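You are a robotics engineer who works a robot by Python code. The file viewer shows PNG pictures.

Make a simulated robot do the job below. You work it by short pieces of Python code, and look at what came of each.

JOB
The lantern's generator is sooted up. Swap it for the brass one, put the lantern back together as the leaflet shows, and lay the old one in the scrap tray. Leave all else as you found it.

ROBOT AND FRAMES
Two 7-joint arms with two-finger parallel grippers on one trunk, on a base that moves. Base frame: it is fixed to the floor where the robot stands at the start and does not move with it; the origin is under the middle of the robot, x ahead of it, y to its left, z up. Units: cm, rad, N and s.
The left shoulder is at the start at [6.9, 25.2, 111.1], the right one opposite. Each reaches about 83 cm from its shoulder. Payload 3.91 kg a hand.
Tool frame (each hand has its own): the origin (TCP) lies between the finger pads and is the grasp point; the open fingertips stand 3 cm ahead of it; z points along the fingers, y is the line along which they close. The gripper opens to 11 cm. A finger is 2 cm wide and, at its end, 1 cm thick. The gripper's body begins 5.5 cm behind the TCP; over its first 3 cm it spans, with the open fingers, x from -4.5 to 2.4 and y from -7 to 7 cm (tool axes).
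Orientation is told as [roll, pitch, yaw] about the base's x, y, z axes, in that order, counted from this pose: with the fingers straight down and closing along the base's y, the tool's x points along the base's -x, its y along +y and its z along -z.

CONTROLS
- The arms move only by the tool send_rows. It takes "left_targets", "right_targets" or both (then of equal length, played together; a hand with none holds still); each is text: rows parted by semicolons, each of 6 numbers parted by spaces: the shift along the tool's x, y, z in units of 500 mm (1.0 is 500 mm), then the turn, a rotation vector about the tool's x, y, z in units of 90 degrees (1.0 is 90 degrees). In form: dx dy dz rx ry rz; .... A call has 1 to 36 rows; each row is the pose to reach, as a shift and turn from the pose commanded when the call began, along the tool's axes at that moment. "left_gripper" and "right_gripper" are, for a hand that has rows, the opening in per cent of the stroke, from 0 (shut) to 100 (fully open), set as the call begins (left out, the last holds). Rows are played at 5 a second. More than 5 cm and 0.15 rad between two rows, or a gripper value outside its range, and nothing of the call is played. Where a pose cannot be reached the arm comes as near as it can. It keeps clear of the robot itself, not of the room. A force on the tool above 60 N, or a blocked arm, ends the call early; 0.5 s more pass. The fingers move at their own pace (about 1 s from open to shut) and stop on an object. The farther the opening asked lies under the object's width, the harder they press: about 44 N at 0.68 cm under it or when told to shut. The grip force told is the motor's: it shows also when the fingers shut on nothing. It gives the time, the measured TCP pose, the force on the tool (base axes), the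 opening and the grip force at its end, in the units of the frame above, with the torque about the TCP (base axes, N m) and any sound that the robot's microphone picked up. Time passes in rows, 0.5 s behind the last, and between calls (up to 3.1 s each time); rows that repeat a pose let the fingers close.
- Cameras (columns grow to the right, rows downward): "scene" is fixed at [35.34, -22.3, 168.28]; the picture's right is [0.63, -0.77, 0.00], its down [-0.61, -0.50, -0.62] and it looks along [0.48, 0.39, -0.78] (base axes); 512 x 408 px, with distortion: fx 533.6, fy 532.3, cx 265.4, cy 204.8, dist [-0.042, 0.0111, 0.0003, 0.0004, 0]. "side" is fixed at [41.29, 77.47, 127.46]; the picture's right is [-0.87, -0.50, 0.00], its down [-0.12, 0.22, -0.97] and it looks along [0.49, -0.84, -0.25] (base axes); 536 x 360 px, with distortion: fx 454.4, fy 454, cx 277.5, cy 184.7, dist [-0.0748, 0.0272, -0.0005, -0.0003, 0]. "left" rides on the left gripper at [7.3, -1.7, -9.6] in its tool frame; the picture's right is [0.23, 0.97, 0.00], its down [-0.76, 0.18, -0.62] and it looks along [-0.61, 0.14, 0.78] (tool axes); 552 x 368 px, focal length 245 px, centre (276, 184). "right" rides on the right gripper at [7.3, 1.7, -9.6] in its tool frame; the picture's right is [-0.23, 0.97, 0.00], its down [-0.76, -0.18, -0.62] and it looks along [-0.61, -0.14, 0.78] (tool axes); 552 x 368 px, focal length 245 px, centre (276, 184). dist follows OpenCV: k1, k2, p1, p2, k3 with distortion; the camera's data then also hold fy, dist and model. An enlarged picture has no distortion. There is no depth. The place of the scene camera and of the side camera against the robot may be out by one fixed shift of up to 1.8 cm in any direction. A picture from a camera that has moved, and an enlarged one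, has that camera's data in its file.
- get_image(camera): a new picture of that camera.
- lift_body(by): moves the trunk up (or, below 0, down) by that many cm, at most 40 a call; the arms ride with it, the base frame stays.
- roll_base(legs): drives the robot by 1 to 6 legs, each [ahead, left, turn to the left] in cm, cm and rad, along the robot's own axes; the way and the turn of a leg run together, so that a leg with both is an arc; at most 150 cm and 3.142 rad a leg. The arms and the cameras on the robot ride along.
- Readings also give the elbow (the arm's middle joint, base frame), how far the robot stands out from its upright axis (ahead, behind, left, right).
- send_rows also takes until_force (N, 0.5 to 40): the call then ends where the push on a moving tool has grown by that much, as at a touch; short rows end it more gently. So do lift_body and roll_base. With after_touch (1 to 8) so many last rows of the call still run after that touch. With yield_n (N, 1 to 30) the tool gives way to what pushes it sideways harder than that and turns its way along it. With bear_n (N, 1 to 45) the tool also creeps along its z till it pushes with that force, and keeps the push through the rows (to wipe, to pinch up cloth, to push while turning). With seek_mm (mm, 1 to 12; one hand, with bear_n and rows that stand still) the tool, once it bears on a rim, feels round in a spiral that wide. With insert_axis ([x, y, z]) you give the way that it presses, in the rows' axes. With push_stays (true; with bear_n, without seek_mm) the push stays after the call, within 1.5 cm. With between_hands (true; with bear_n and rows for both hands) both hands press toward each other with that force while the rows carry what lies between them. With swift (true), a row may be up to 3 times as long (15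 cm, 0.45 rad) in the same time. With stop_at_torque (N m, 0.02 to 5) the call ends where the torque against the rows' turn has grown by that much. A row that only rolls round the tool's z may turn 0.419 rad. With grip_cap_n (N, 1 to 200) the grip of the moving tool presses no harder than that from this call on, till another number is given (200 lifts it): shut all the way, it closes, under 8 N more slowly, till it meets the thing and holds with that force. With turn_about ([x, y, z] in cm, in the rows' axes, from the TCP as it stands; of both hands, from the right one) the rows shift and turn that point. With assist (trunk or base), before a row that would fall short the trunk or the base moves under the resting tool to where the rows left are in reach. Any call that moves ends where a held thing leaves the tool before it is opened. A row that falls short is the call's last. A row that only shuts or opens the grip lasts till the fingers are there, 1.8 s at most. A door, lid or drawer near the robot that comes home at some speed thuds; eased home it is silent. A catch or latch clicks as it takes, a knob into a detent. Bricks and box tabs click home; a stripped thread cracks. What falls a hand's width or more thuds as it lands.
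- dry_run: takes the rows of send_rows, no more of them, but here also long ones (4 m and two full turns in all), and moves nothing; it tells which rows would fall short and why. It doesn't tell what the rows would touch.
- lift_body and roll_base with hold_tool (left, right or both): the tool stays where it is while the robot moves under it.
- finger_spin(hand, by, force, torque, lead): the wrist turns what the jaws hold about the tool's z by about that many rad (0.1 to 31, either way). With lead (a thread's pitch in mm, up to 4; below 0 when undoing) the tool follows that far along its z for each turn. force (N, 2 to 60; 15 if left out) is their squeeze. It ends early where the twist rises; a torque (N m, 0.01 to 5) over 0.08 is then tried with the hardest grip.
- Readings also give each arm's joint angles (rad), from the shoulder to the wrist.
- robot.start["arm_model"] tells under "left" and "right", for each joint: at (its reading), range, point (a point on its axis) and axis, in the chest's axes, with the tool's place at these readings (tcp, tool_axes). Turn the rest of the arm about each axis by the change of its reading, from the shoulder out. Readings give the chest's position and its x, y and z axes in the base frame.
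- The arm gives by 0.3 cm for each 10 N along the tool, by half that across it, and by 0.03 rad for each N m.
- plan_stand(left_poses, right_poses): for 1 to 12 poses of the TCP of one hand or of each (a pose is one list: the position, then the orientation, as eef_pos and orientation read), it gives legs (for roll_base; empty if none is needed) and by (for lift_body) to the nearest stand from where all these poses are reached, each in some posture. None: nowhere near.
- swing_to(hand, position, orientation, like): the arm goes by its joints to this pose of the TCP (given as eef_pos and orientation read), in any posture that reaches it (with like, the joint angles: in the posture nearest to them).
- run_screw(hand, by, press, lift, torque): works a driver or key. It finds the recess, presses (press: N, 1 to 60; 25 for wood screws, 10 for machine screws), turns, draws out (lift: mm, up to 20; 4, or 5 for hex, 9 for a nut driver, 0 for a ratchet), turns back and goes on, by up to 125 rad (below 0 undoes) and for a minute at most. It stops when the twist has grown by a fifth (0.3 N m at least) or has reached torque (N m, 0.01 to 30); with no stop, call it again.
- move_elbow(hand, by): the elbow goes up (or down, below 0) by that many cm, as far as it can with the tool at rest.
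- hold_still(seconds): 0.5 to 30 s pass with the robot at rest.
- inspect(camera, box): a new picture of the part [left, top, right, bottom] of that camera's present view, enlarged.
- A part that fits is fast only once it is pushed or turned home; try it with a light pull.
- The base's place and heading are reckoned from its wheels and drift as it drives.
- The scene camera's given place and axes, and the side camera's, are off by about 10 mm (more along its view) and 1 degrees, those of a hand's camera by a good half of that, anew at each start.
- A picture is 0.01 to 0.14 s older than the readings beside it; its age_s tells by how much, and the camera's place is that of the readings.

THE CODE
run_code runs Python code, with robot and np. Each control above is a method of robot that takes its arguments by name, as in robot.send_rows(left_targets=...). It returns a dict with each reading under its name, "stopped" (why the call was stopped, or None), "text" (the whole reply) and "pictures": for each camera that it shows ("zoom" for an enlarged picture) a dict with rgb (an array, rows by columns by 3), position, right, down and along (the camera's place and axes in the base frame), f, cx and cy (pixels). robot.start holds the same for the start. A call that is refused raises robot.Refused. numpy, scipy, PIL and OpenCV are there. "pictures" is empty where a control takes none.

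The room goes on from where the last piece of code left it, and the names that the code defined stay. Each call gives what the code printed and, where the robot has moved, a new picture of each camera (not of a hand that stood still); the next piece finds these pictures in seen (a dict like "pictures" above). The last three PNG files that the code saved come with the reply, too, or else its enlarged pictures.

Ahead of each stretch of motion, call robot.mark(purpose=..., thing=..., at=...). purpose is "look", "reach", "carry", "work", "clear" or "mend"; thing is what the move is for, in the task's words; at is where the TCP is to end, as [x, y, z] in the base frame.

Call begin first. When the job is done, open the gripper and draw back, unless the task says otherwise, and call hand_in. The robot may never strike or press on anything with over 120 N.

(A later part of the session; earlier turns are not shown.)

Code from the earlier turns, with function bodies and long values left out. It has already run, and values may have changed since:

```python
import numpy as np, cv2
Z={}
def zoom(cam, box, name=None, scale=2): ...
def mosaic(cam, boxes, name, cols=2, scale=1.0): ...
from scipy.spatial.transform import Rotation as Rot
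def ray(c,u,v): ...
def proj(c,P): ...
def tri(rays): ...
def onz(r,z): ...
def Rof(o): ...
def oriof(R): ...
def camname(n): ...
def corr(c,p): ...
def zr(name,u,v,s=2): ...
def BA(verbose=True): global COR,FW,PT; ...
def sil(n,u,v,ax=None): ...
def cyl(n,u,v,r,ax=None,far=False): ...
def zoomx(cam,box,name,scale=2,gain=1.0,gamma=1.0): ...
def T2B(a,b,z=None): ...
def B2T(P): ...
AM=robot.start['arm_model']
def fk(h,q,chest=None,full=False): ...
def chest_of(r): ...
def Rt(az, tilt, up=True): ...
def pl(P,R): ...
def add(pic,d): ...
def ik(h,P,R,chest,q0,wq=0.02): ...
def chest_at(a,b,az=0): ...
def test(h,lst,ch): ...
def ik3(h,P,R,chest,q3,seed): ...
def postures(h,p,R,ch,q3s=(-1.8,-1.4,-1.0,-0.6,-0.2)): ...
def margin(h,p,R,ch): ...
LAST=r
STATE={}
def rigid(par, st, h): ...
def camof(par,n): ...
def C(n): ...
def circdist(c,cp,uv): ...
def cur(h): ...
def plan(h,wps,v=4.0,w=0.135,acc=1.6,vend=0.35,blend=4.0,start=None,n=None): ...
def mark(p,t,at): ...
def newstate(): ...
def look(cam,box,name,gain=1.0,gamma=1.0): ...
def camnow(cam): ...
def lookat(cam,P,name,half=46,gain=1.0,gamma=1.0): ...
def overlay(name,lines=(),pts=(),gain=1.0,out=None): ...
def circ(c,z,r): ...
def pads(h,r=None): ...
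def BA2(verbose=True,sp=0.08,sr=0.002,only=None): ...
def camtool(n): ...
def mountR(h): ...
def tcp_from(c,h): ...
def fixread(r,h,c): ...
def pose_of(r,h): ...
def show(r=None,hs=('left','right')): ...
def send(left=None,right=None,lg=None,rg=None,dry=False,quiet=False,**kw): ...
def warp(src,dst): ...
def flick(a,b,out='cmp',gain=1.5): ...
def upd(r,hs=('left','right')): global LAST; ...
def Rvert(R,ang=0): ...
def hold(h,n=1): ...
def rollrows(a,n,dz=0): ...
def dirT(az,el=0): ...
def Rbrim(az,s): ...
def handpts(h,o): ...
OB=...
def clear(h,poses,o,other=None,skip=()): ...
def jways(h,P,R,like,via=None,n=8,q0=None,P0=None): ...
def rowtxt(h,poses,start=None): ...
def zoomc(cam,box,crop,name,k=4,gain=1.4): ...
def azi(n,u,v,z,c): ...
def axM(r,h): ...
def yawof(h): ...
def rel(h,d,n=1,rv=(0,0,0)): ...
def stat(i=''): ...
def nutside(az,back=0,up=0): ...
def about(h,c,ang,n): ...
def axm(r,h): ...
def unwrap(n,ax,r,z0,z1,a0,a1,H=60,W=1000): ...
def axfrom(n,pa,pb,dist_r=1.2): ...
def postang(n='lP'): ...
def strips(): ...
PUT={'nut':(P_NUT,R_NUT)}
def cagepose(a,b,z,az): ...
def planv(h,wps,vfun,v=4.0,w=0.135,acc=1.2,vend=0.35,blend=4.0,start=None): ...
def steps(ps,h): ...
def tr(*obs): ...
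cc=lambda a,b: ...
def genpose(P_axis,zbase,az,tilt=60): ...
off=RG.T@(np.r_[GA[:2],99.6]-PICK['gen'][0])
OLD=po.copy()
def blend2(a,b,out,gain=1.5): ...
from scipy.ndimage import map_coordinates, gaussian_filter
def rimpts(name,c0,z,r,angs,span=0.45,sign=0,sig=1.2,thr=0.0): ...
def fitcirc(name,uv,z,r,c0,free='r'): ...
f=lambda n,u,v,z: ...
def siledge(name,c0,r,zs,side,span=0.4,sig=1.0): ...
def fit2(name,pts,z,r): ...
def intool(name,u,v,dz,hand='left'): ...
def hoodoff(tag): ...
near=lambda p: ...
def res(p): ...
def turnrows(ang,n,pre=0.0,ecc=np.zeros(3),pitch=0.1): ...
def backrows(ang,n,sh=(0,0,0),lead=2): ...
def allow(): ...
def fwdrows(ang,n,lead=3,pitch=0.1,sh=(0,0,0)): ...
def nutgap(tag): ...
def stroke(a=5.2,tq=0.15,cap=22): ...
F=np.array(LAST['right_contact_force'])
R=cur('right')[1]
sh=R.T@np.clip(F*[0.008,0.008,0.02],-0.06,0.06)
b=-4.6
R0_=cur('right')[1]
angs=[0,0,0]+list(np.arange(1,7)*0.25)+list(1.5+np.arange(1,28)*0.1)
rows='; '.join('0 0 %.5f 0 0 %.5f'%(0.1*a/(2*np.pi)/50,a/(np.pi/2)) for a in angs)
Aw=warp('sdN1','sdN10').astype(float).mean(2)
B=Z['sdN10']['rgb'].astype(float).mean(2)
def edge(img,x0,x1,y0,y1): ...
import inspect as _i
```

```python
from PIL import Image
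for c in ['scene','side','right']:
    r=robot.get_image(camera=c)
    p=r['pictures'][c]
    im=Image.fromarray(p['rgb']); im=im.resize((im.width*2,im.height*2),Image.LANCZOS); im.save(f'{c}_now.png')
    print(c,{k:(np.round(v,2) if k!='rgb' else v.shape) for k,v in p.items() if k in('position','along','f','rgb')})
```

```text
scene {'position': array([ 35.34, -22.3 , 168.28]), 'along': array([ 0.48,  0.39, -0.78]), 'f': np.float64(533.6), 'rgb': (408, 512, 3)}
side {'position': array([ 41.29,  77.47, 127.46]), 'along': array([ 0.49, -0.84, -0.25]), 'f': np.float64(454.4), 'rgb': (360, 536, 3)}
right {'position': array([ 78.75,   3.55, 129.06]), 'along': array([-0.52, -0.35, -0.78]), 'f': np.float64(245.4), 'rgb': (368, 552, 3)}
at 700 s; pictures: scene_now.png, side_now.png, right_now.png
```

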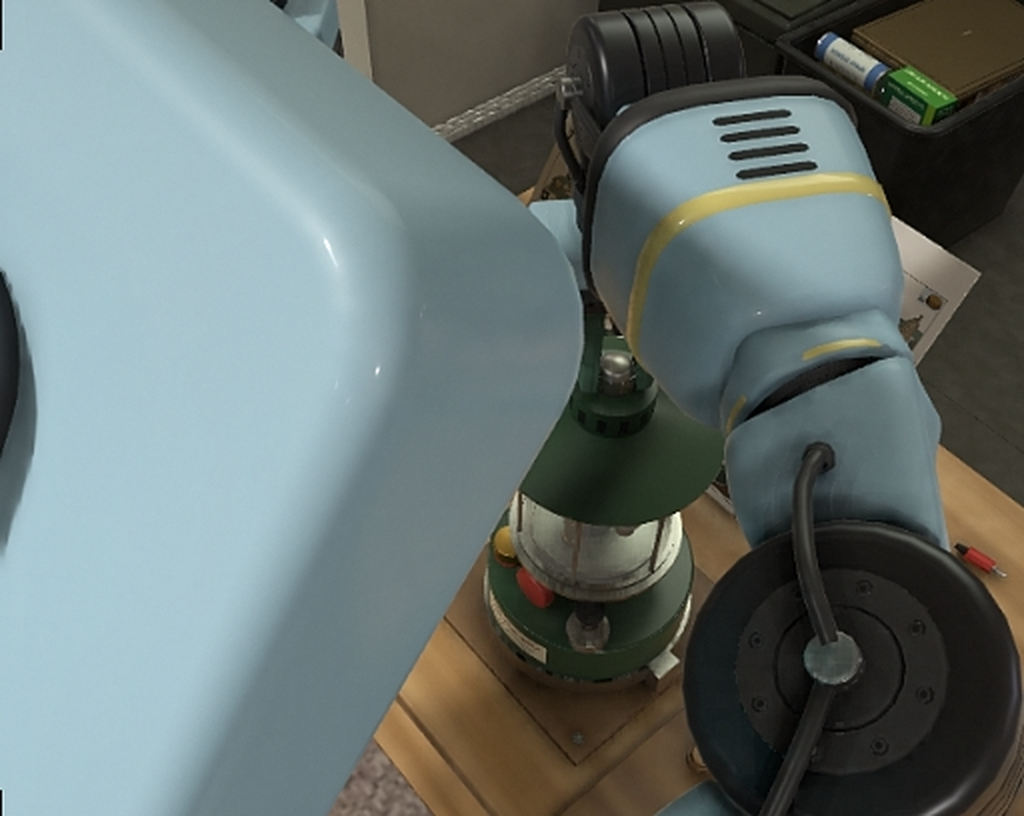

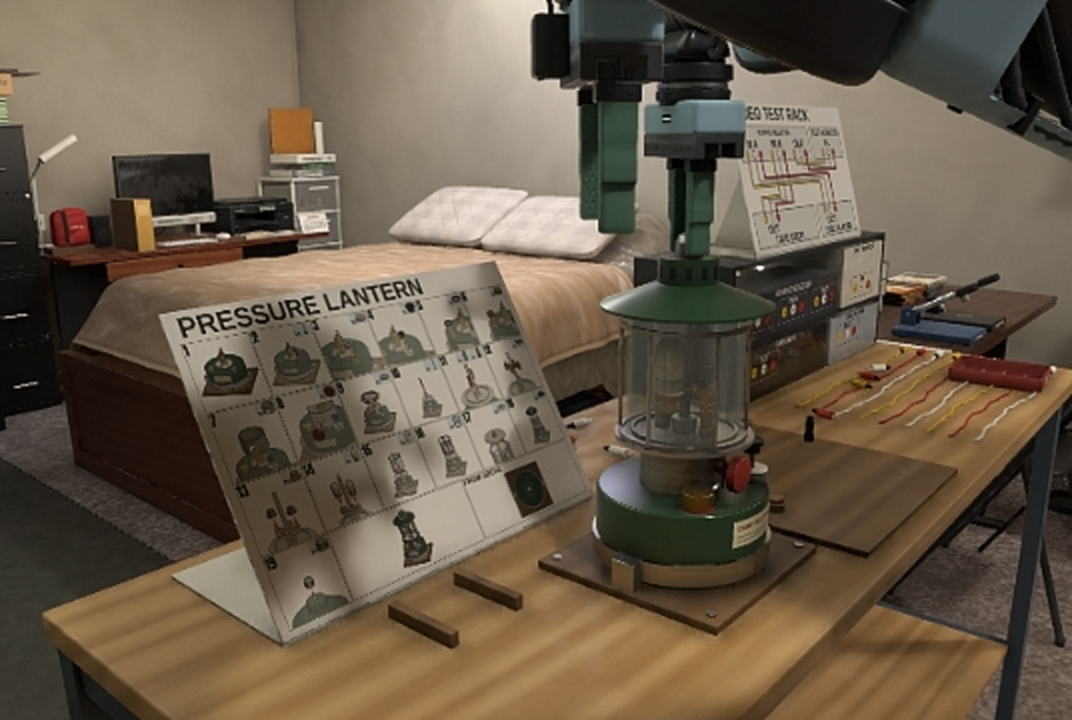

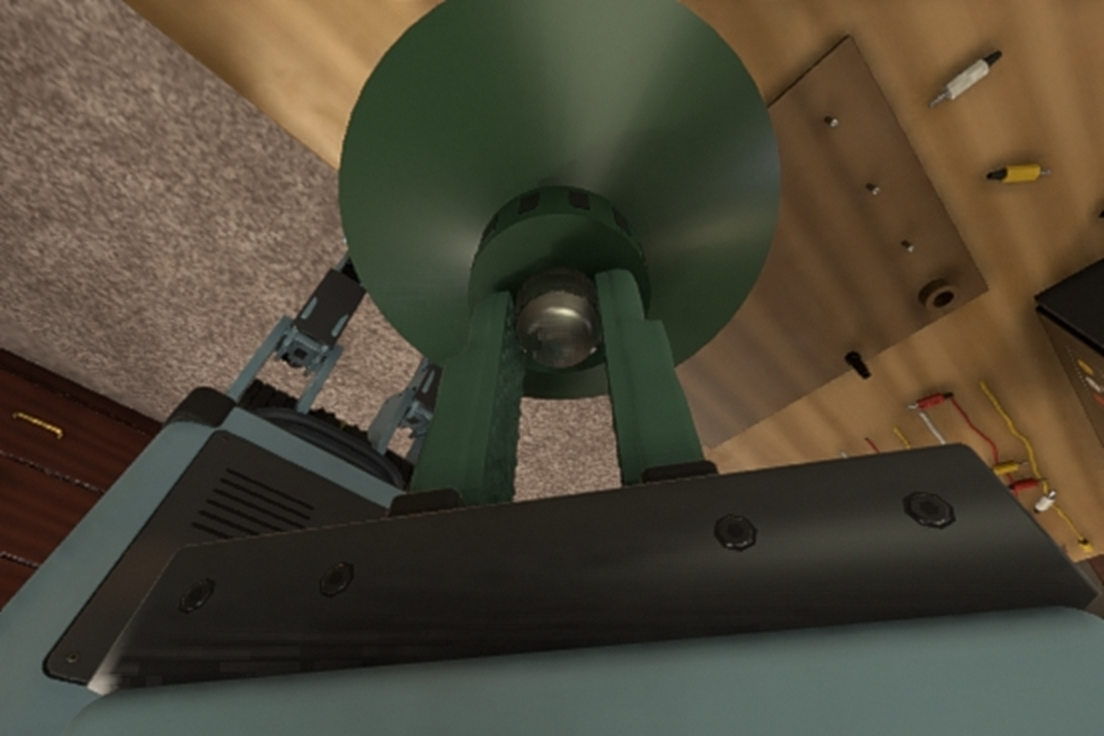

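```python
z=look('side',[452,160,536,216],'sTray',1.3)
z2=look('side',[380,160,536,264],'sTrayW',1.3)
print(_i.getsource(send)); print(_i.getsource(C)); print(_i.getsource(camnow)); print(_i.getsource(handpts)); print(list(Z.keys()))
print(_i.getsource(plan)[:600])
```

```text
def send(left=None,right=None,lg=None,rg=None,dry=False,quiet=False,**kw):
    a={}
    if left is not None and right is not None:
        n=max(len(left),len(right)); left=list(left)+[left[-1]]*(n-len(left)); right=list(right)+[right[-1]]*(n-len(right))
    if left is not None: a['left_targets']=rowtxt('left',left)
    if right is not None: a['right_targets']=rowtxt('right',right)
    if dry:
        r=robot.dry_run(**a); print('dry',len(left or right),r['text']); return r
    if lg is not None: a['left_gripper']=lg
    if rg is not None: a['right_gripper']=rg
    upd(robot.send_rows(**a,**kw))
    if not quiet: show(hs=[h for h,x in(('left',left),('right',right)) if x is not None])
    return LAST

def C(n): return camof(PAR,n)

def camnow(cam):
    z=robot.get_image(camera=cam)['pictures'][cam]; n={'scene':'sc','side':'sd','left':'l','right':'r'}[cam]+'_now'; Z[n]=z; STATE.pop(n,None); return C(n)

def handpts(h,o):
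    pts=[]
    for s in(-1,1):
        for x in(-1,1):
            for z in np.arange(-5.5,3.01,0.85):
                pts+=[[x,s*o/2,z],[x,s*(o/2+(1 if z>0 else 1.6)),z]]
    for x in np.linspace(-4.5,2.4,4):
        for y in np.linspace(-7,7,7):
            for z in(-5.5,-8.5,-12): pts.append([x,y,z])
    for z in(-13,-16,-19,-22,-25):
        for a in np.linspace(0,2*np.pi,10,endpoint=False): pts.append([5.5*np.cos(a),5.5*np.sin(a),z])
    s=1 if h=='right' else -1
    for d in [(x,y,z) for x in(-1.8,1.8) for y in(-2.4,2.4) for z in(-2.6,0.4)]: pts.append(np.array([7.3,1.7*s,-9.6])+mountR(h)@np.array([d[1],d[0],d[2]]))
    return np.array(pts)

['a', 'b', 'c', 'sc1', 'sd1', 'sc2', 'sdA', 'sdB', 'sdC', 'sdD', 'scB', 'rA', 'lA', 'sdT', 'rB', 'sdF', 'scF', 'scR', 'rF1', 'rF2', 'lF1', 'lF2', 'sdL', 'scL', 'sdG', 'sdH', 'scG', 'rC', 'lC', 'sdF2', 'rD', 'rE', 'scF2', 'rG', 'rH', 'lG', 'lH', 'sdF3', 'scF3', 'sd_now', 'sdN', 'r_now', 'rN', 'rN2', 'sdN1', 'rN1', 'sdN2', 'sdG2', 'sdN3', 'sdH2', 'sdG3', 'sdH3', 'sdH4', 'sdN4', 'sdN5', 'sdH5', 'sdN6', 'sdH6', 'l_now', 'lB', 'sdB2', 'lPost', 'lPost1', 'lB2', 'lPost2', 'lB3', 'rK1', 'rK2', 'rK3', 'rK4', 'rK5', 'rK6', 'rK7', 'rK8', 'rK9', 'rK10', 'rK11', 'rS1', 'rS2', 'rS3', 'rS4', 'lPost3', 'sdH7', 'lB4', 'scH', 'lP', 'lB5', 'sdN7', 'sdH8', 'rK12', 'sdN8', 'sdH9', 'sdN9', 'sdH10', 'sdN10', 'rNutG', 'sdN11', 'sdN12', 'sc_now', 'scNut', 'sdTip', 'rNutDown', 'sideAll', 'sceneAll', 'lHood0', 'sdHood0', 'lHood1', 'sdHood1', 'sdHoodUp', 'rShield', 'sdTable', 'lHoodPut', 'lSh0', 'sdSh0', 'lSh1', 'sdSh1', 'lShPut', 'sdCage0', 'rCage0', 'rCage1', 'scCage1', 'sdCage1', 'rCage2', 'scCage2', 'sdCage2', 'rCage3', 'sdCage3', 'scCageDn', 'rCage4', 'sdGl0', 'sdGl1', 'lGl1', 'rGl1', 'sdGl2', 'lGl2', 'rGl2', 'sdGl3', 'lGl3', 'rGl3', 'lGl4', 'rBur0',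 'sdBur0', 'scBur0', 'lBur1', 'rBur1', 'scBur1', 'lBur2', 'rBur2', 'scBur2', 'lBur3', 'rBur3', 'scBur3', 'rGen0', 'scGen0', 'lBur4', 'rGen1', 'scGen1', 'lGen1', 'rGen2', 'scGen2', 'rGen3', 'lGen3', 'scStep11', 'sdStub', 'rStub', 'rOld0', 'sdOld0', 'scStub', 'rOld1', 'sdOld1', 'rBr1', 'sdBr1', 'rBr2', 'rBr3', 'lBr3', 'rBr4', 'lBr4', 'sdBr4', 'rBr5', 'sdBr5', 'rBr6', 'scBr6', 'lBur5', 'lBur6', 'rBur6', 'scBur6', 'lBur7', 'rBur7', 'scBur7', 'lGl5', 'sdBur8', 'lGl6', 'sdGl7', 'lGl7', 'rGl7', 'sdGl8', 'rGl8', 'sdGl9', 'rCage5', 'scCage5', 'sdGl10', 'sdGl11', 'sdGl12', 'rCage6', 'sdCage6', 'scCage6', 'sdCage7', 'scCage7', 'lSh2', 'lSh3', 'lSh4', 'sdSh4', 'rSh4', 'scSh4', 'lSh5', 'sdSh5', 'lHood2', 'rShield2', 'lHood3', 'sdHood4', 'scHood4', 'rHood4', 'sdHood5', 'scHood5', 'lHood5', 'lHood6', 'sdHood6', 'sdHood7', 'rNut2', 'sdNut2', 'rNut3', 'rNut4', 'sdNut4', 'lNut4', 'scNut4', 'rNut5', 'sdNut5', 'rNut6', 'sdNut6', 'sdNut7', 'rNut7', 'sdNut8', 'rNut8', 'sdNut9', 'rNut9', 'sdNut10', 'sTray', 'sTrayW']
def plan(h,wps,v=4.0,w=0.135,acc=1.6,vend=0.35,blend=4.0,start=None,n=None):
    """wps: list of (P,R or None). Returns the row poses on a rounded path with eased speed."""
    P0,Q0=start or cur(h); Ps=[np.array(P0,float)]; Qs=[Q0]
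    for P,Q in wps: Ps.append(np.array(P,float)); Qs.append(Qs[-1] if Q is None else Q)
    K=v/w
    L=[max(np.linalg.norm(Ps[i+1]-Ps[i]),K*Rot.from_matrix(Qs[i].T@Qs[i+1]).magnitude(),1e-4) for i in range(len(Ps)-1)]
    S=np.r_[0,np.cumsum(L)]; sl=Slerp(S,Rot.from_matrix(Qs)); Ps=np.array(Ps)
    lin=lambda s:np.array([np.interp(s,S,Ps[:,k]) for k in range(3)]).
at 700 s; pictures: sTray.png, sTrayW.png
```

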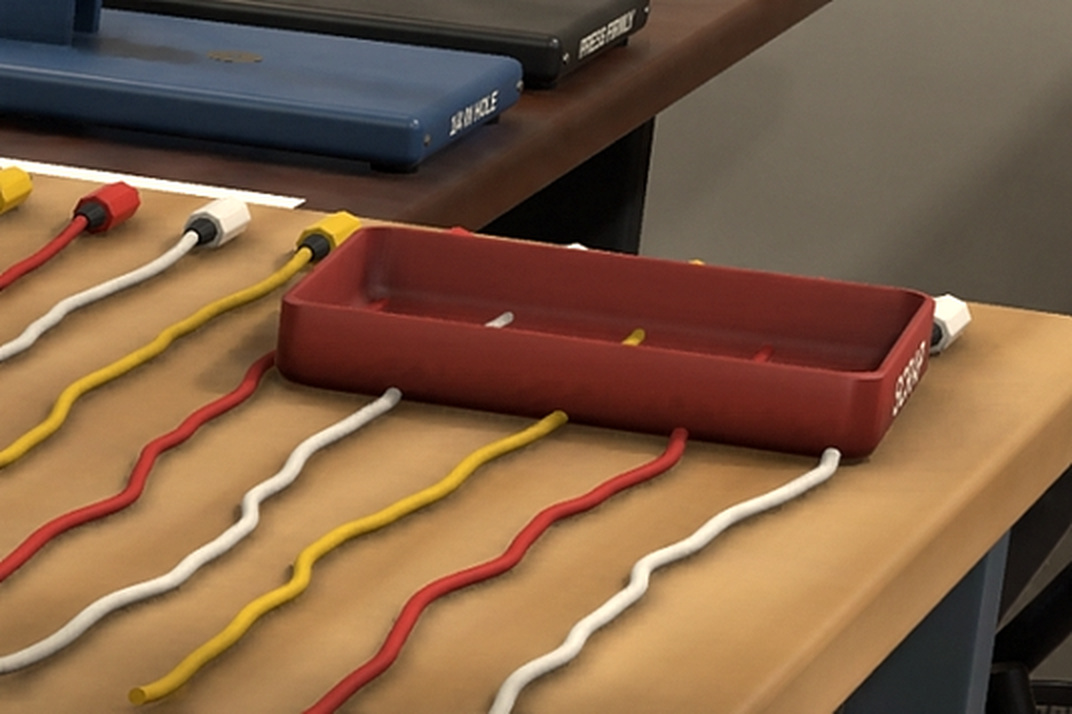

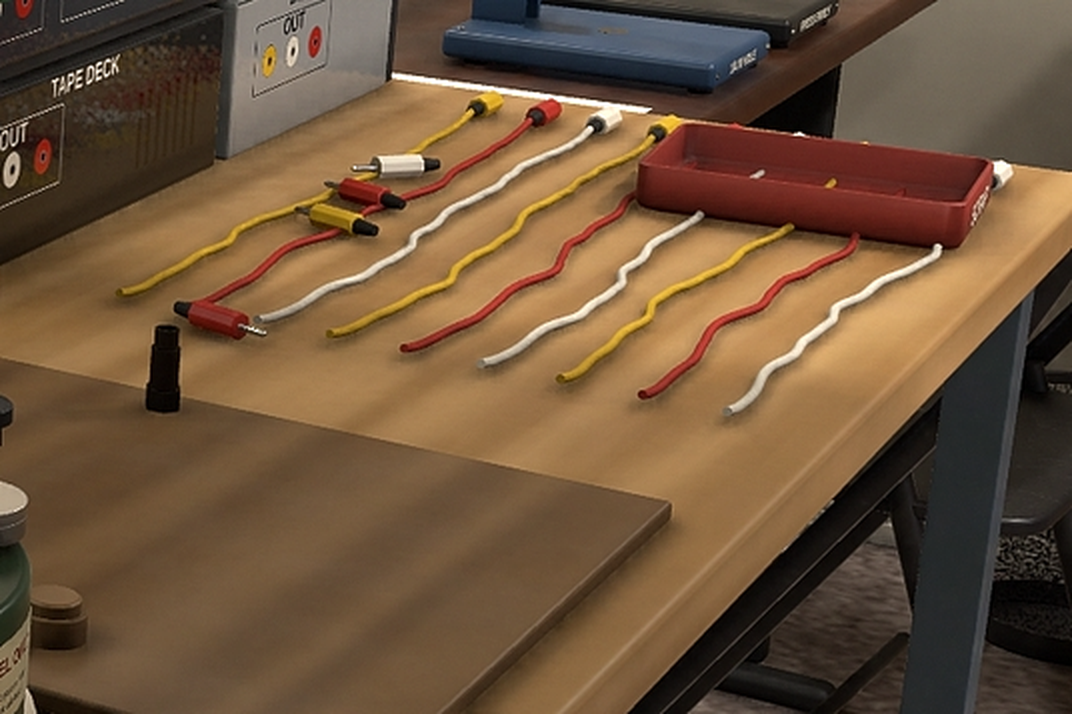

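```python
for n,(u,v) in dict(bl=(285,381),br=(862,459)).items():
    print(n,B2T(onz(zr('sTray',u,v),86.0)))
for zt in (88.0,88.3,88.6):
    print(zt,[B2T(onz(zr('sTray',u,v),zt)).round(1).tolist() for u,v in [(279,302),(878,380),(940,291),(360,224)]])
print('old',B2T(onz(zr('sTrayW',162,407),86.7)),B2T(onz(zr('sTrayW',167,327),90.16)))
print('board corner',B2T(onz(zr('sTrayW',671,503),86.6)))
print('table edge',B2T(onz(zr('sTrayW',1072,235),86.0)),B2T(onz(zr('sTrayW',1000,163),86.0)))
print('rack',B2T(onz(zr('sTrayW',222,158),86.0)),B2T(onz(zr('sTrayW',392,80),86.0)),B2T(onz(zr('sTrayW',0,265),86.0)))
print(AM['right']['range'])
print(LAST['text'])
```

```text
Traceback (most recent call last):
  File "code12", line 18, in zr
    def zr(name,u,v,s=2): return ray(C(name),u/s,v/s)
                                     ~^^^^^^
  File "code28", line 40, in C
    def C(n): return camof(PAR,n)
                     ~~~~~^^^^^^^
  File "code28", line 34, in camof
    cn=camname(n); p=par['c'+cn]; c=corr(Z[n],p[:6]); c['f']=c['f']*(1+p[6])
  File "code12", line 8, in camname
    return {'sc':'scene','sd':'side'}.get(n[:2]) or {'r':'right','l':'left'}[n[0]]
                                                    ~~~~~~~~~~~~~~~~~~~~~~~~^^^^^^
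KeyError: 's'
at 700 s; pictures: none, as the robot has not moved
```

```python
for a,b in (('sTray','sdTray'),('sTrayW','sdTrayW')):
    Z[b]=Z.pop(a); STATE[b]=STATE.pop(a)
for n,(u,v) in dict(bl=(285,381),br=(862,459)).items():
    print(n,B2T(onz(zr('sdTray',u,v),86.0)))
for zt in (88.0,88.3,88.6):
    print(zt,[B2T(onz(zr('sdTray',u,v),zt)).round(1).tolist() for u,v in [(279,302),(878,380),(940,291),(360,224)]])
print('old',B2T(onz(zr('sdTrayW',162,407),86.7)),B2T(onz(zr('sdTrayW',167,327),90.16)))
print('board corner',B2T(onz(zr('sdTrayW',671,503),86.6)))
print('table edge',B2T(onz(zr('sdTrayW',1072,235),86.0)),B2T(onz(zr('sdTrayW',1000,163),86.0)))
print('rack',B2T(onz(zr('sdTrayW',222,158),86.0)),B2T(onz(zr('sdTrayW',392,80),86.0)),B2T(onz(zr('sdTrayW',0,265),86.0)))
print(AM['right']['range'])
print(LAST['text'])
```

```text
bl [ -0.28 -86.73  86.  ]
br [-14.53 -88.2   86.  ]
88.0 [[0.3, -87.6, 88.0], [-14.5, -89.0, 88.0], [-13.7, -100.4, 88.0], [1.3, -98.6, 88.0]]
88.3 [[0.0, -86.4, 88.3], [-14.7, -87.8, 88.3], [-13.9, -99.1, 88.3], [1.0, -97.3, 88.3]]
88.6 [[-0.3, -85.2, 88.6], [-14.9, -86.5, 88.6], [-14.1, -97.8, 88.6], [0.6, -96.0, 88.6]]
old [  4.67 -40.22  86.7 ] [  4.64 -40.09  90.16]
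board corner [-14.58 -42.2   86.6 ]
table edge [-18.45 -94.64  86.  ] [ -12.58 -108.09   86.  ]
rack [ 20.58 -82.94  86.  ] [  20.37 -107.35   86.  ] [ 20.4 -56.7  86. ]
[[-1.15192, 2.96706], [-0.40143, 2.56563], [-2.56563, 2.56563], [0.03491, 2.51327], [-2.86234, 2.86234], [-2.00713, 2.00713], [-3.00197, 3.00197]]
time_s: 699.8
left_eef_pos: [67.62, 25.37, 124.65]
left_orientation: [-0.002, -0.006, 0.627]
left_contact_force: [-0.6, -0.5, -0.4]
left_wrist_torque: [-0.03, -0.01, 0.02]
left_opening: 7.69
left_grasp_force: 0.0
left_joint angles: [2.36, 1.068, -1.719, 1.885, -1.187, 1.831, -1.508]
left_elbow: [49.81, 48.55, 134.61]
right_eef_pos: [72.53, -0.48, 119.76]
right_orientation: [-0.001, -0.006, -2.319]
right_contact_force: [0.4, 0.6, 0.7]
right_wrist_torque: [-0.02, -0.02, -0.1]
right_opening: 2.39
right_grasp_force: 43.9
right_joint angles: [2.164, -0.122, -1.749, 1.014, -1.115, 1.599, 0.119]
right_elbow: [52.43, -23.75, 137.04]
right joints allow a turn about the tool's z of: [2.967, -3.142]
trunk travel left (down, up): [-49.7, 1.7]
robot x, y, heading: [23.78, -0.1, -0.16]
stands out: [56.3, 28.0, 60.0, 31.3]
chest position: [23.47, -0.51, 124.91]
chest axes: [[0.9676, -0.1588, -0.1963], [0.1619, 0.9868, 0.0], [0.1937, -0.0318, 0.9805]]
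stopped in row 18 (right hand): the torque grew by the amount asked; the commanded pose is now the measured one
at 700 s; pictures: none, as the robot has not moved
```

```python
ch=chest_of(LAST)
pts=fk('right',np.array(LAST['right_joint angles']),ch,True)[2]
print([B2T(p).round(1).tolist() for p in pts], B2T(cur('right')[0]))
print('shoulder-elbow-wrist',np.linalg.norm(pts[3]-pts[1]),np.linalg.norm(pts[5]-pts[3]),np.linalg.norm(cur('right')[0]-pts[5]))
for az in (60,90,120):
    P,R=genpose(OLD,86.7,az,55); print('pick az',az,B2T(P)); postures('right',B2T(P),R,ch)
```

```text
[[-46.5, -26.0, 124.5], [-46.5, -33.0, 124.5], [-37.3, -31.8, 128.3], [-16.1, -26.1, 136.6], [-9.3, -18.5, 138.2], [0.1, 0.1, 138.7], [0.1, 0.1, 133.2]] [  0.06  -0.13 119.53]
shoulder-elbow-wrist 33.41288306785259 30.86606005487386 19.13958240719759
pick az 60 [  3.68 -41.64  90.44]
    [ 1.42  1.08 -1.8   1.38 -0.37  0.59 -1.68] True [ 2.78 -0.59  1.46] True e0.00 [-30. -61. 118.]
    [ 1.15  1.08 -1.4   1.38 -0.68  0.66 -1.48] True [ 2.46 -0.66  1.66] True e0.00 [-31. -61. 114.]
    [ 0.89  1.04 -1.    1.38 -0.97  0.76 -1.33] True [ 2.18 -0.76  1.82] True e0.00 [-33. -60. 111.]
    [ 0.68  0.92 -0.6   1.38 -1.25  0.93 -1.22] True [ 1.89 -0.93  1.93] True e0.00 [-34. -58. 106.]
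    [ 0.55  0.7  -0.2   1.38 -1.56  1.18 -1.17] True [ 1.58 -1.18  1.97] True e0.00 [-35. -54. 101.]
pick az 90 [  4.62 -41.89  90.44]
    [ 1.44  0.79 -1.8   0.81 -0.39  1.29 -1.99] True [ 2.75 -1.29  1.15] True e0.00 [-23. -55. 116.]
    [ 1.27  0.79 -1.4   0.81 -0.7   1.36 -1.88] True [ 2.44 -1.36  1.26] True e0.00 [-24. -55. 113.]
    [ 1.12  0.75 -1.    0.81 -1.    1.45 -1.79] True [ 2.14 -1.45  1.35] True e0.00 [-25. -54. 110.]
    [ 1.    0.66 -0.6   0.81 -1.32  1.58 -1.74] True [ 1.82 -1.58  1.41] True e0.00 [-25. -52. 107.]
    [ 0.93  0.52 -0.2   0.81 -1.68  1.74 -1.72] True [ 1.47 -1.74  1.42] True e0.00 [-25. -49. 105.]
pick az 120 [  5.56 -41.64  90.44]
    [ 1.43  0.42 -1.8   0.19 -0.6   1.82 -2.37] True [ 2.54 -1.82  0.77] True e2.68 [-17. -44. 113.]
    [ 1.39  0.42 -1.4   0.19 -0.98  1.84 -2.34] True [ 2.16 -1.84  0.8 ] True e2.68 [-17. -44. 113.]
    [ 1.35  0.41 -1.    0.19 -1.36  1.88 -2.33] True [ 1.78 -1.88  0.81] True e2.68 [-17. -44. 113.]
    [ 1.33  0.39 -0.6   0.19 -1.75  1.92 -2.33] True [ 1.39 -1.92  0.81] True e2.68 [-17. -44. 113.]
    [ 1.31  0.36 -0.2   0.19 -2.15  1.95 -2.34] True [ 0.99 -1.95  0.8 ] True e2.68 [-17. -44. 113.]
at 700 s; pictures: none, as the robot has not moved
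```

```python
def genpose2(P_axis,zbase,az,tilt,over=0.28,up=1.8):
    R=Rt(az,tilt); hz=R[:,2]*[1,1,0]; hz/=np.linalg.norm(hz)
    return (np.r_[P_axis[:2],zbase+up]+hz*over-R[:,2]*3.03,R)
ch=chest_of(LAST)
for az in (90,105,120):
    R=Rt(az,-35); tip=T2B(-7.2,-91.5,87.2); P=tip-3*R[:,2]
    print('place az',az,B2T(P),'wrist dist',np.linalg.norm(P-19.14*R[:,2]-T2B(-46.5,-33,124.5)))
    for q3 in (-1.8,-1.4,-1.0):
        q,e=ik3('right',P,R,ch,q3,[1.3,1.0,q3,0.6,-1.0,0.6,-1.]); print('   ',q,'%.2f'%e,B2T(fk('right',q,ch,True)[2][3]).round(0))
```

```text
place az 90 [ -7.2  -89.78  89.66] wrist dist 63.32046360985784
    [ 1.29  0.74 -1.8  -0.14 -1.44  0.85 -2.26] 0.00 [-23. -53. 112.]
    [ 1.33  0.74 -1.4  -0.14 -1.87  0.82 -2.26] 0.00 [-22. -53. 114.]
    [ 1.12  1.03 -1.    0.51 -2.33  1.01 -1.91] 0.00 [-30. -60. 114.]
place az 105 [ -7.65 -89.84  89.66] wrist dist 61.65849678087788
    [ 1.4   1.2  -1.8   0.75 -1.86  0.74 -1.95] 0.00 [-33. -63. 119.]
    [ 1.32  0.67 -1.4  -0.37 -1.51  0.7  -2.84] 0.00 [-21. -51. 113.]
    [ 1.42  0.7  -1.   -0.37 -2.    0.61 -2.81] 0.00 [-20. -53. 117.]
place az 120 [ -8.06 -90.01  89.66] wrist dist 60.90540212000162
    [ 1.38  1.28 -1.8   0.83 -1.75  0.58 -2.26] 0.00 [-35. -64. 119.]
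    [ 1.3   0.68 -1.4  -0.45 -1.15  0.71  2.91] 0.00 [-22. -52. 112.]
    [ 0.9   1.26 -1.    0.83 -2.02  0.72 -2.33] 0.00 [-37. -64. 116.]
at 700 s; pictures: none, as the robot has not moved
```

```python
P0,Q0=cur('right')
UP=P0+[0,0,5.0]
PG,RGo=genpose2(OLD,86.7,60,55)
PRE=PG-RGo[:,2]*3.2+[0,0,0.8]
OB['nut']=(0,0,1.25,116.3,118.6)
via=[T2B(0,-12,124.3),T2B(0.5,-28,114),T2B(1.5,-41,100)]
w=jways('right',PRE,RGo,[1.42,1.08,-1.8,1.38,-0.37,0.59,-1.68],via=via,n=10,P0=UP)
path=plan('right',w,v=4.2,w=0.125,start=(UP,Q0))
print(len(path)); clear('right',path,3.3,other=[cur('left')])
print([B2T(p).round(0).tolist() for p,_ in path])
lift=[(P0,Q0)]*3+plan('right',[(UP,None)],v=2.0,acc=0.9)
print(len(lift))
send(right=lift[3:]+path,dry=True)
```

```text
q1 [ 1.47  1.17 -1.81  1.44 -0.4   0.63 -1.65] err 0.00 0.000
17
{'post': (4.2, 0), 'old': (2.6, 16), 'crown': (5.2, 1), 'nut': (3.0, 0), 'table': (3.6, 16)}
[[0.0, -1.0, 125.0], [0.0, -4.0, 124.0], [0.0, -7.0, 124.0], [0.0, -11.0, 124.0], [0.0, -15.0, 122.0], [0.0, -18.0, 120.0], [0.0, -22.0, 118.0], [0.0, -25.0, 116.0], [1.0, -29.0, 113.0], [1.0, -32.0, 110.0], [1.0, -34.0, 107.0], [1.0, -37.0, 104.0], [1.0, -40.0, 101.0], [2.0, -42.0, 98.0], [2.0, -43.0, 95.0], [2.0, -44.0, 94.0], [2.0, -44.0, 93.0]]
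8
dry 22 every row is in reach
at 700 s; pictures: scene, side
```

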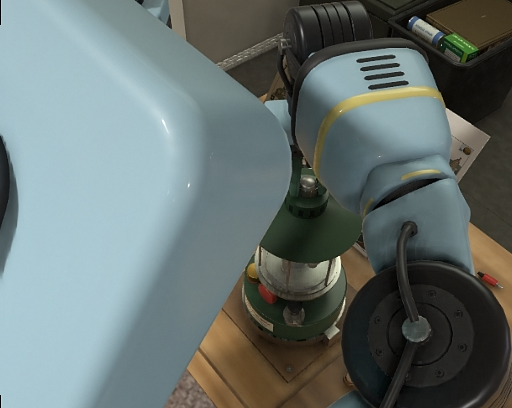

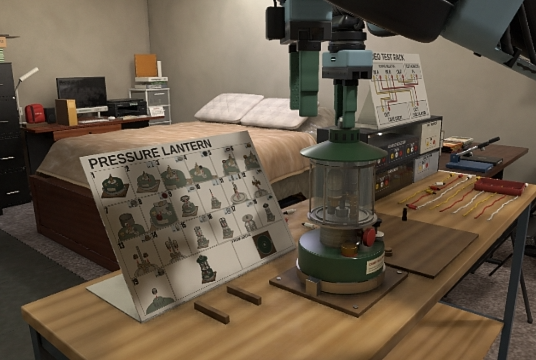

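```python
mark('clear','top nut',UP)
send(right=lift,rg=32)
if LAST['stopped'] is None and LAST['right_opening']>3.1:
    w=jways('right',PRE,RGo,[1.42,1.08,-1.8,1.38,-0.37,0.59,-1.68],via=via,n=10)
    path=plan('right',w,v=4.2,w=0.125)
    mark('reach','old generator',PRE)
    send(right=path)
    z=lookat('right',[OLD[0],OLD[1],88.4],'rOld2',half=90,gain=1.4)
    z=lookat('side',[OLD[0],OLD[1],88.4],'sdOld2',half=40,gain=1.4)
```

```text
t 702.0 stopped: None chest [23.46, -0.51, 124.91] base [23.78, -0.11, -0.16]
right T [ -0.23  -0.   124.67] B [ 72.23  -0.54 124.67] z [-0.004, -0.001, -1.0] y [0.736, -0.677, -0.002] F [0.0, -0.2, 0.5] M [0.0, -0.01, 0.03] open 3.5 grip 0.1 q [ 2.23 -0.16 -1.7   0.9  -1.09  1.7   0.07]
q1 [ 1.47  1.17 -1.81  1.44 -0.4   0.63 -1.65] err 0.00 0.000
t 705.9 stopped: None chest [23.49, -0.52, 124.89] base [23.78, -0.11, -0.16]
right T [  2.5  -44.36  92.73] B [ 67.84 -44.76  92.73] z [0.516, 0.636, -0.574] y [0.777, -0.629, 0.001] F [0.5, 0.6, 0.7] M [-0.02, 0.01, 0.02] open 3.5 grip 0.0 q [ 1.16  1.16 -1.37  1.43 -0.69  0.71 -1.46]
at 706 s; pictures: scene, right, side, rOld2.png, sdOld2.png
```

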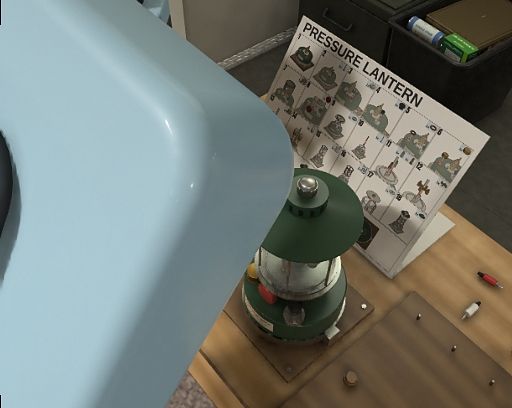

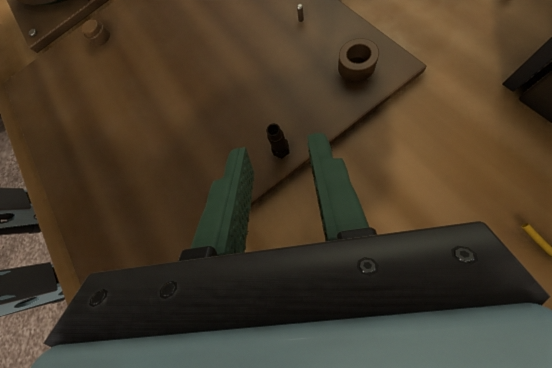

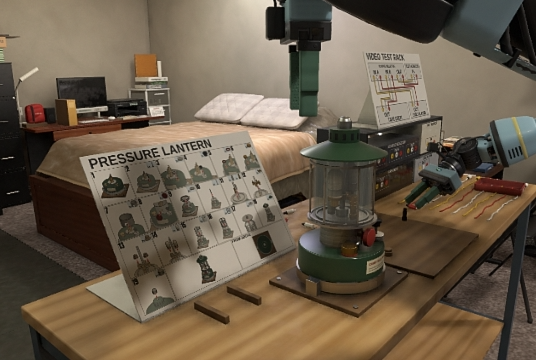

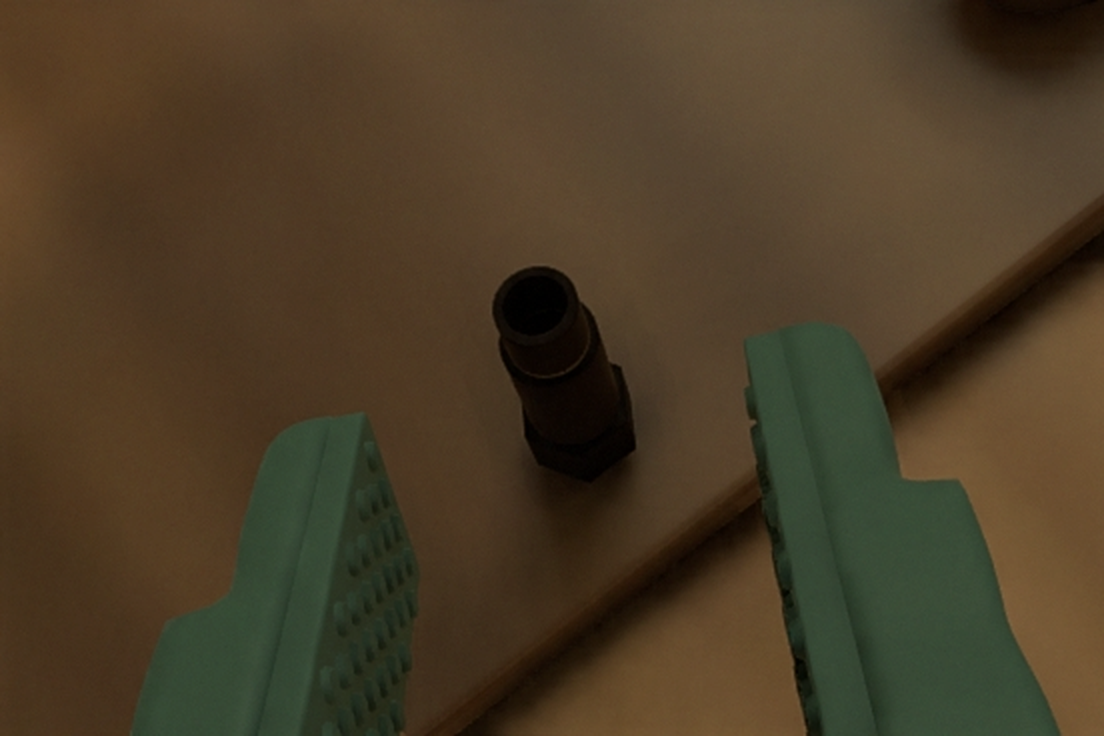

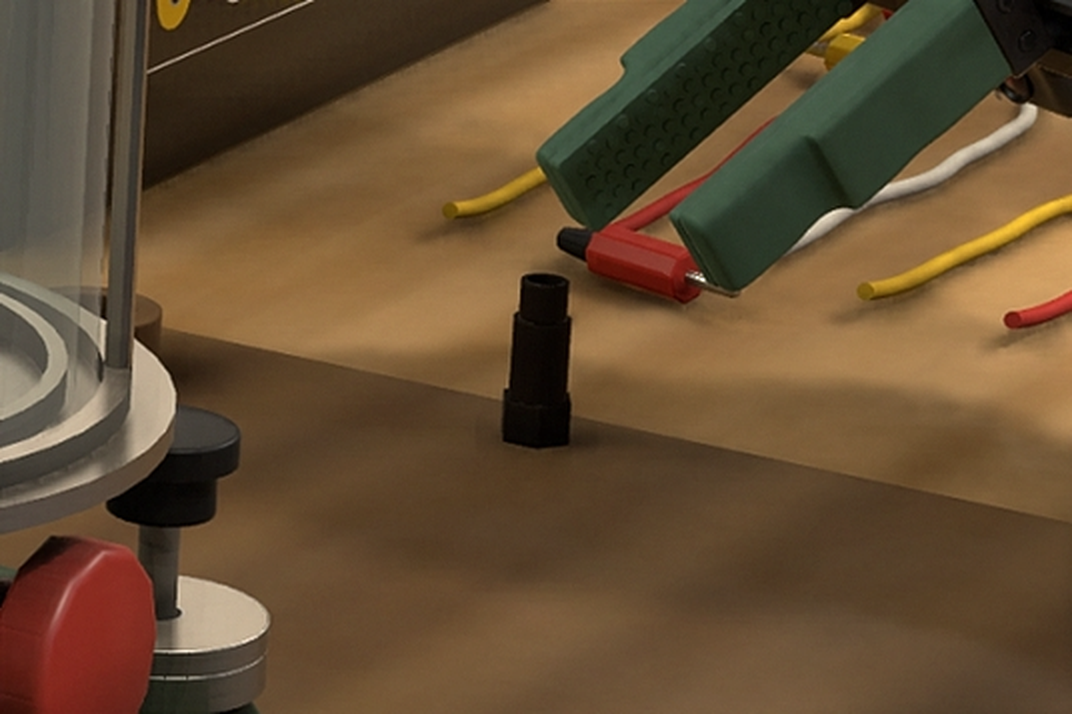

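```python
print('tri',tr(('rOld2',536,306),('sdOld2',545,281)))
O2=onz(zr('rOld2',536,306),90.16); print(O2,OLD,B2T(O2))
PG,RGo=genpose2(O2,86.7,60,55)
print('in tool',RGo.T@(PG-cur('right')[0]))
RP=Rt(120,-35)
gc=RGo.T@(np.r_[O2[:2],86.7+1.73]-PG); print('gen centre in tool',gc)
TC=T2B(-7.2,-92.3,86.3+0.6)
PP=TC-RP@gc
print('place TCP',B2T(PP),'gen axis',RP@RGo.T@[0,0,1])
HP=handpts('right',1.0); W=HP@RP.T+PP; WT=np.array([B2T(p) for p in W]); print('lowest',WT[np.argsort(WT[:,2])[:8]].round(1))
m=WT[:,2]<91; print(WT[m].round(1))
```

```text
tri (array([ 70.63, -40.89,  90.09]), [0.005830444624771236, 0.005830444624804551])
[ 70.61 -40.92  90.16] [ 70.64 -40.8   90.16] [  4.62 -40.13  90.16]
in tool [-0.6  -0.28  3.49]
gen centre in tool [-0.22 -0.    2.84]
place TCP [ -8.1  -90.73  89.1 ] gen axis [-0.36  0.93  0.  ]
lowest [[ -9.  -92.3  86.1]
 [ -8.1 -91.8  86.1]
 [ -7.2 -91.3  86.1]
 [ -6.4 -90.8  86.1]
 [ -7.5 -90.8  86.8]
 [ -6.6 -90.3  86.8]
 [ -9.2 -91.8  86.8]
 [ -8.3 -91.3  86.8]]
[[ -8.5 -91.1  90.7]
 [ -9.9 -91.9  90.7]
 [ -8.2 -91.5  90. ]
 [ -9.6 -92.3  90. ]
 [ -8.  -91.9  89.3]
 [ -8.9 -92.4  89.3]
 [ -7.8 -92.3  88.6]
 [ -8.6 -92.8  88.6]
 [ -7.5 -92.8  87.9]
 [ -8.4 -93.3  87.9]
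 [ -7.3 -93.2  87.2]
 [ -8.1 -93.7  87.2]
 [ -9.8 -88.8  90.9]
 [-11.2 -89.6  90.9]
 [ -9.5 -89.2  90.2]
 [-10.9 -90.   90.2]
 [ -9.3 -89.7  89.6]
 [-10.7 -90.5  89.6]
 [ -9.1 -90.1  88.9]
 [-10.4 -90.9  88.9]
 [ -8.8 -90.5  88.2]
 [ -9.7 -91.   88.2]
 [ -8.6 -90.9  87.5]
 [ -9.4 -91.4  87.5]
 [ -8.3 -91.3  86.8]
 [ -9.2 -91.8  86.8]
 [ -8.1 -91.8  86.1]
 [ -9.  -92.3  86.1]
 [ -7.6 -90.6  90.7]
 [ -6.2 -89.8  90.7]
 [ -7.4 -91.   90. ]
 [ -6.  -90.2  90. ]
 [ -7.1 -91.4  89.3]
 [ -6.3 -90.9  89.3]
 [ -6.9 -91.8  88.6]
 [ -6.  -91.3  88.6]
 [ -6.6 -92.3  87.9]
 [ -5.8 -91.8  87.9]
 [ -6.4 -92.7  87.2]
 [ -5.5 -92.2  87.2]
 [ -8.9 -88.3  90.9]
 [ -7.5 -87.5  90.9]
 [ -8.7 -88.7  90.2]
 [ -7.3 -87.9  90.2]
 [ -8.4 -89.2  89.6]
 [ -7.1 -88.4  89.6]
 [ -8.2 -89.6  88.9]
 [ -6.8 -88.8  88.9]
 [ -8.  -90.   88.2]
 [ -7.1 -89.5  88.2]
 [ -7.7 -90.4  87.5]
 [ -6.8 -89.9  87.5]
 [ -7.5 -90.8  86.8]
 [ -6.6 -90.3  86.8]
 [ -7.2 -91.3  86.1]
 [ -6.4 -90.8  86.1]
 [-14.4 -80.5  90.6]]
at 706 s; pictures: none, as the robot has not moved
```

```python
mark('reach','old generator',PG)
send(right=plan('right',[(PG,RGo)],v=1.6,acc=0.7,vend=0.25))
p,R=cur('right'); d=R.T@(np.r_[O2[:2],86.7+1.73]-p); print('gen centre in tool',d)
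z=lookat('right',[O2[0],O2[1],88.4],'rOld3',half=90,gain=1.6)
if LAST['stopped'] is None and abs(d[1])<0.3 and d[2]<3.0:
    upd(robot.send_rows(right_targets='0 0 0 0 0 0',right_gripper=0,grip_cap_n=25)); show(hs=['right'])
    z=lookat('right',[O2[0],O2[1],88.4],'rOld4',half=90,gain=1.6)
    z=lookat('side',[O2[0],O2[1],88.4],'sdOld4',half=40,gain=1.4)
```

```text
t 707.3 stopped: None chest [23.49, -0.52, 124.89] base [23.78, -0.1, -0.16]
right T [  3.39 -41.91  90.38] B [ 69.12 -42.48  90.38] z [0.515, 0.636, -0.575] y [0.777, -0.629, -0.001] F [0.5, 0.0, -0.1] M [0.01, -0.02, -0.02] open 3.5 grip 0.1 q [ 1.14  1.09 -1.38  1.39 -0.7   0.66 -1.47]
gen centre in tool [-0.36  0.18  2.88]
t 708.6 stopped: None chest [23.49, -0.52, 124.89] base [23.78, -0.11, -0.16]
right T [  3.39 -41.9   90.38] B [ 69.12 -42.47  90.38] z [0.515, 0.636, -0.575] y [0.777, -0.63, -0.001] F [0.2, 0.7, 0.3] M [0.01, -0.04, -0.04] open 1.01 grip 22.0 q [ 1.14  1.09 -1.38  1.39 -0.7   0.66 -1.47]
['left_mean force: [-0.12, -0.21, 0.06]', 'right_mean force: [-0.06, 0.02, -0.07]']
at 709 s; pictures: scene, right, side, rOld3.png, rOld4.png, sdOld4.png
```

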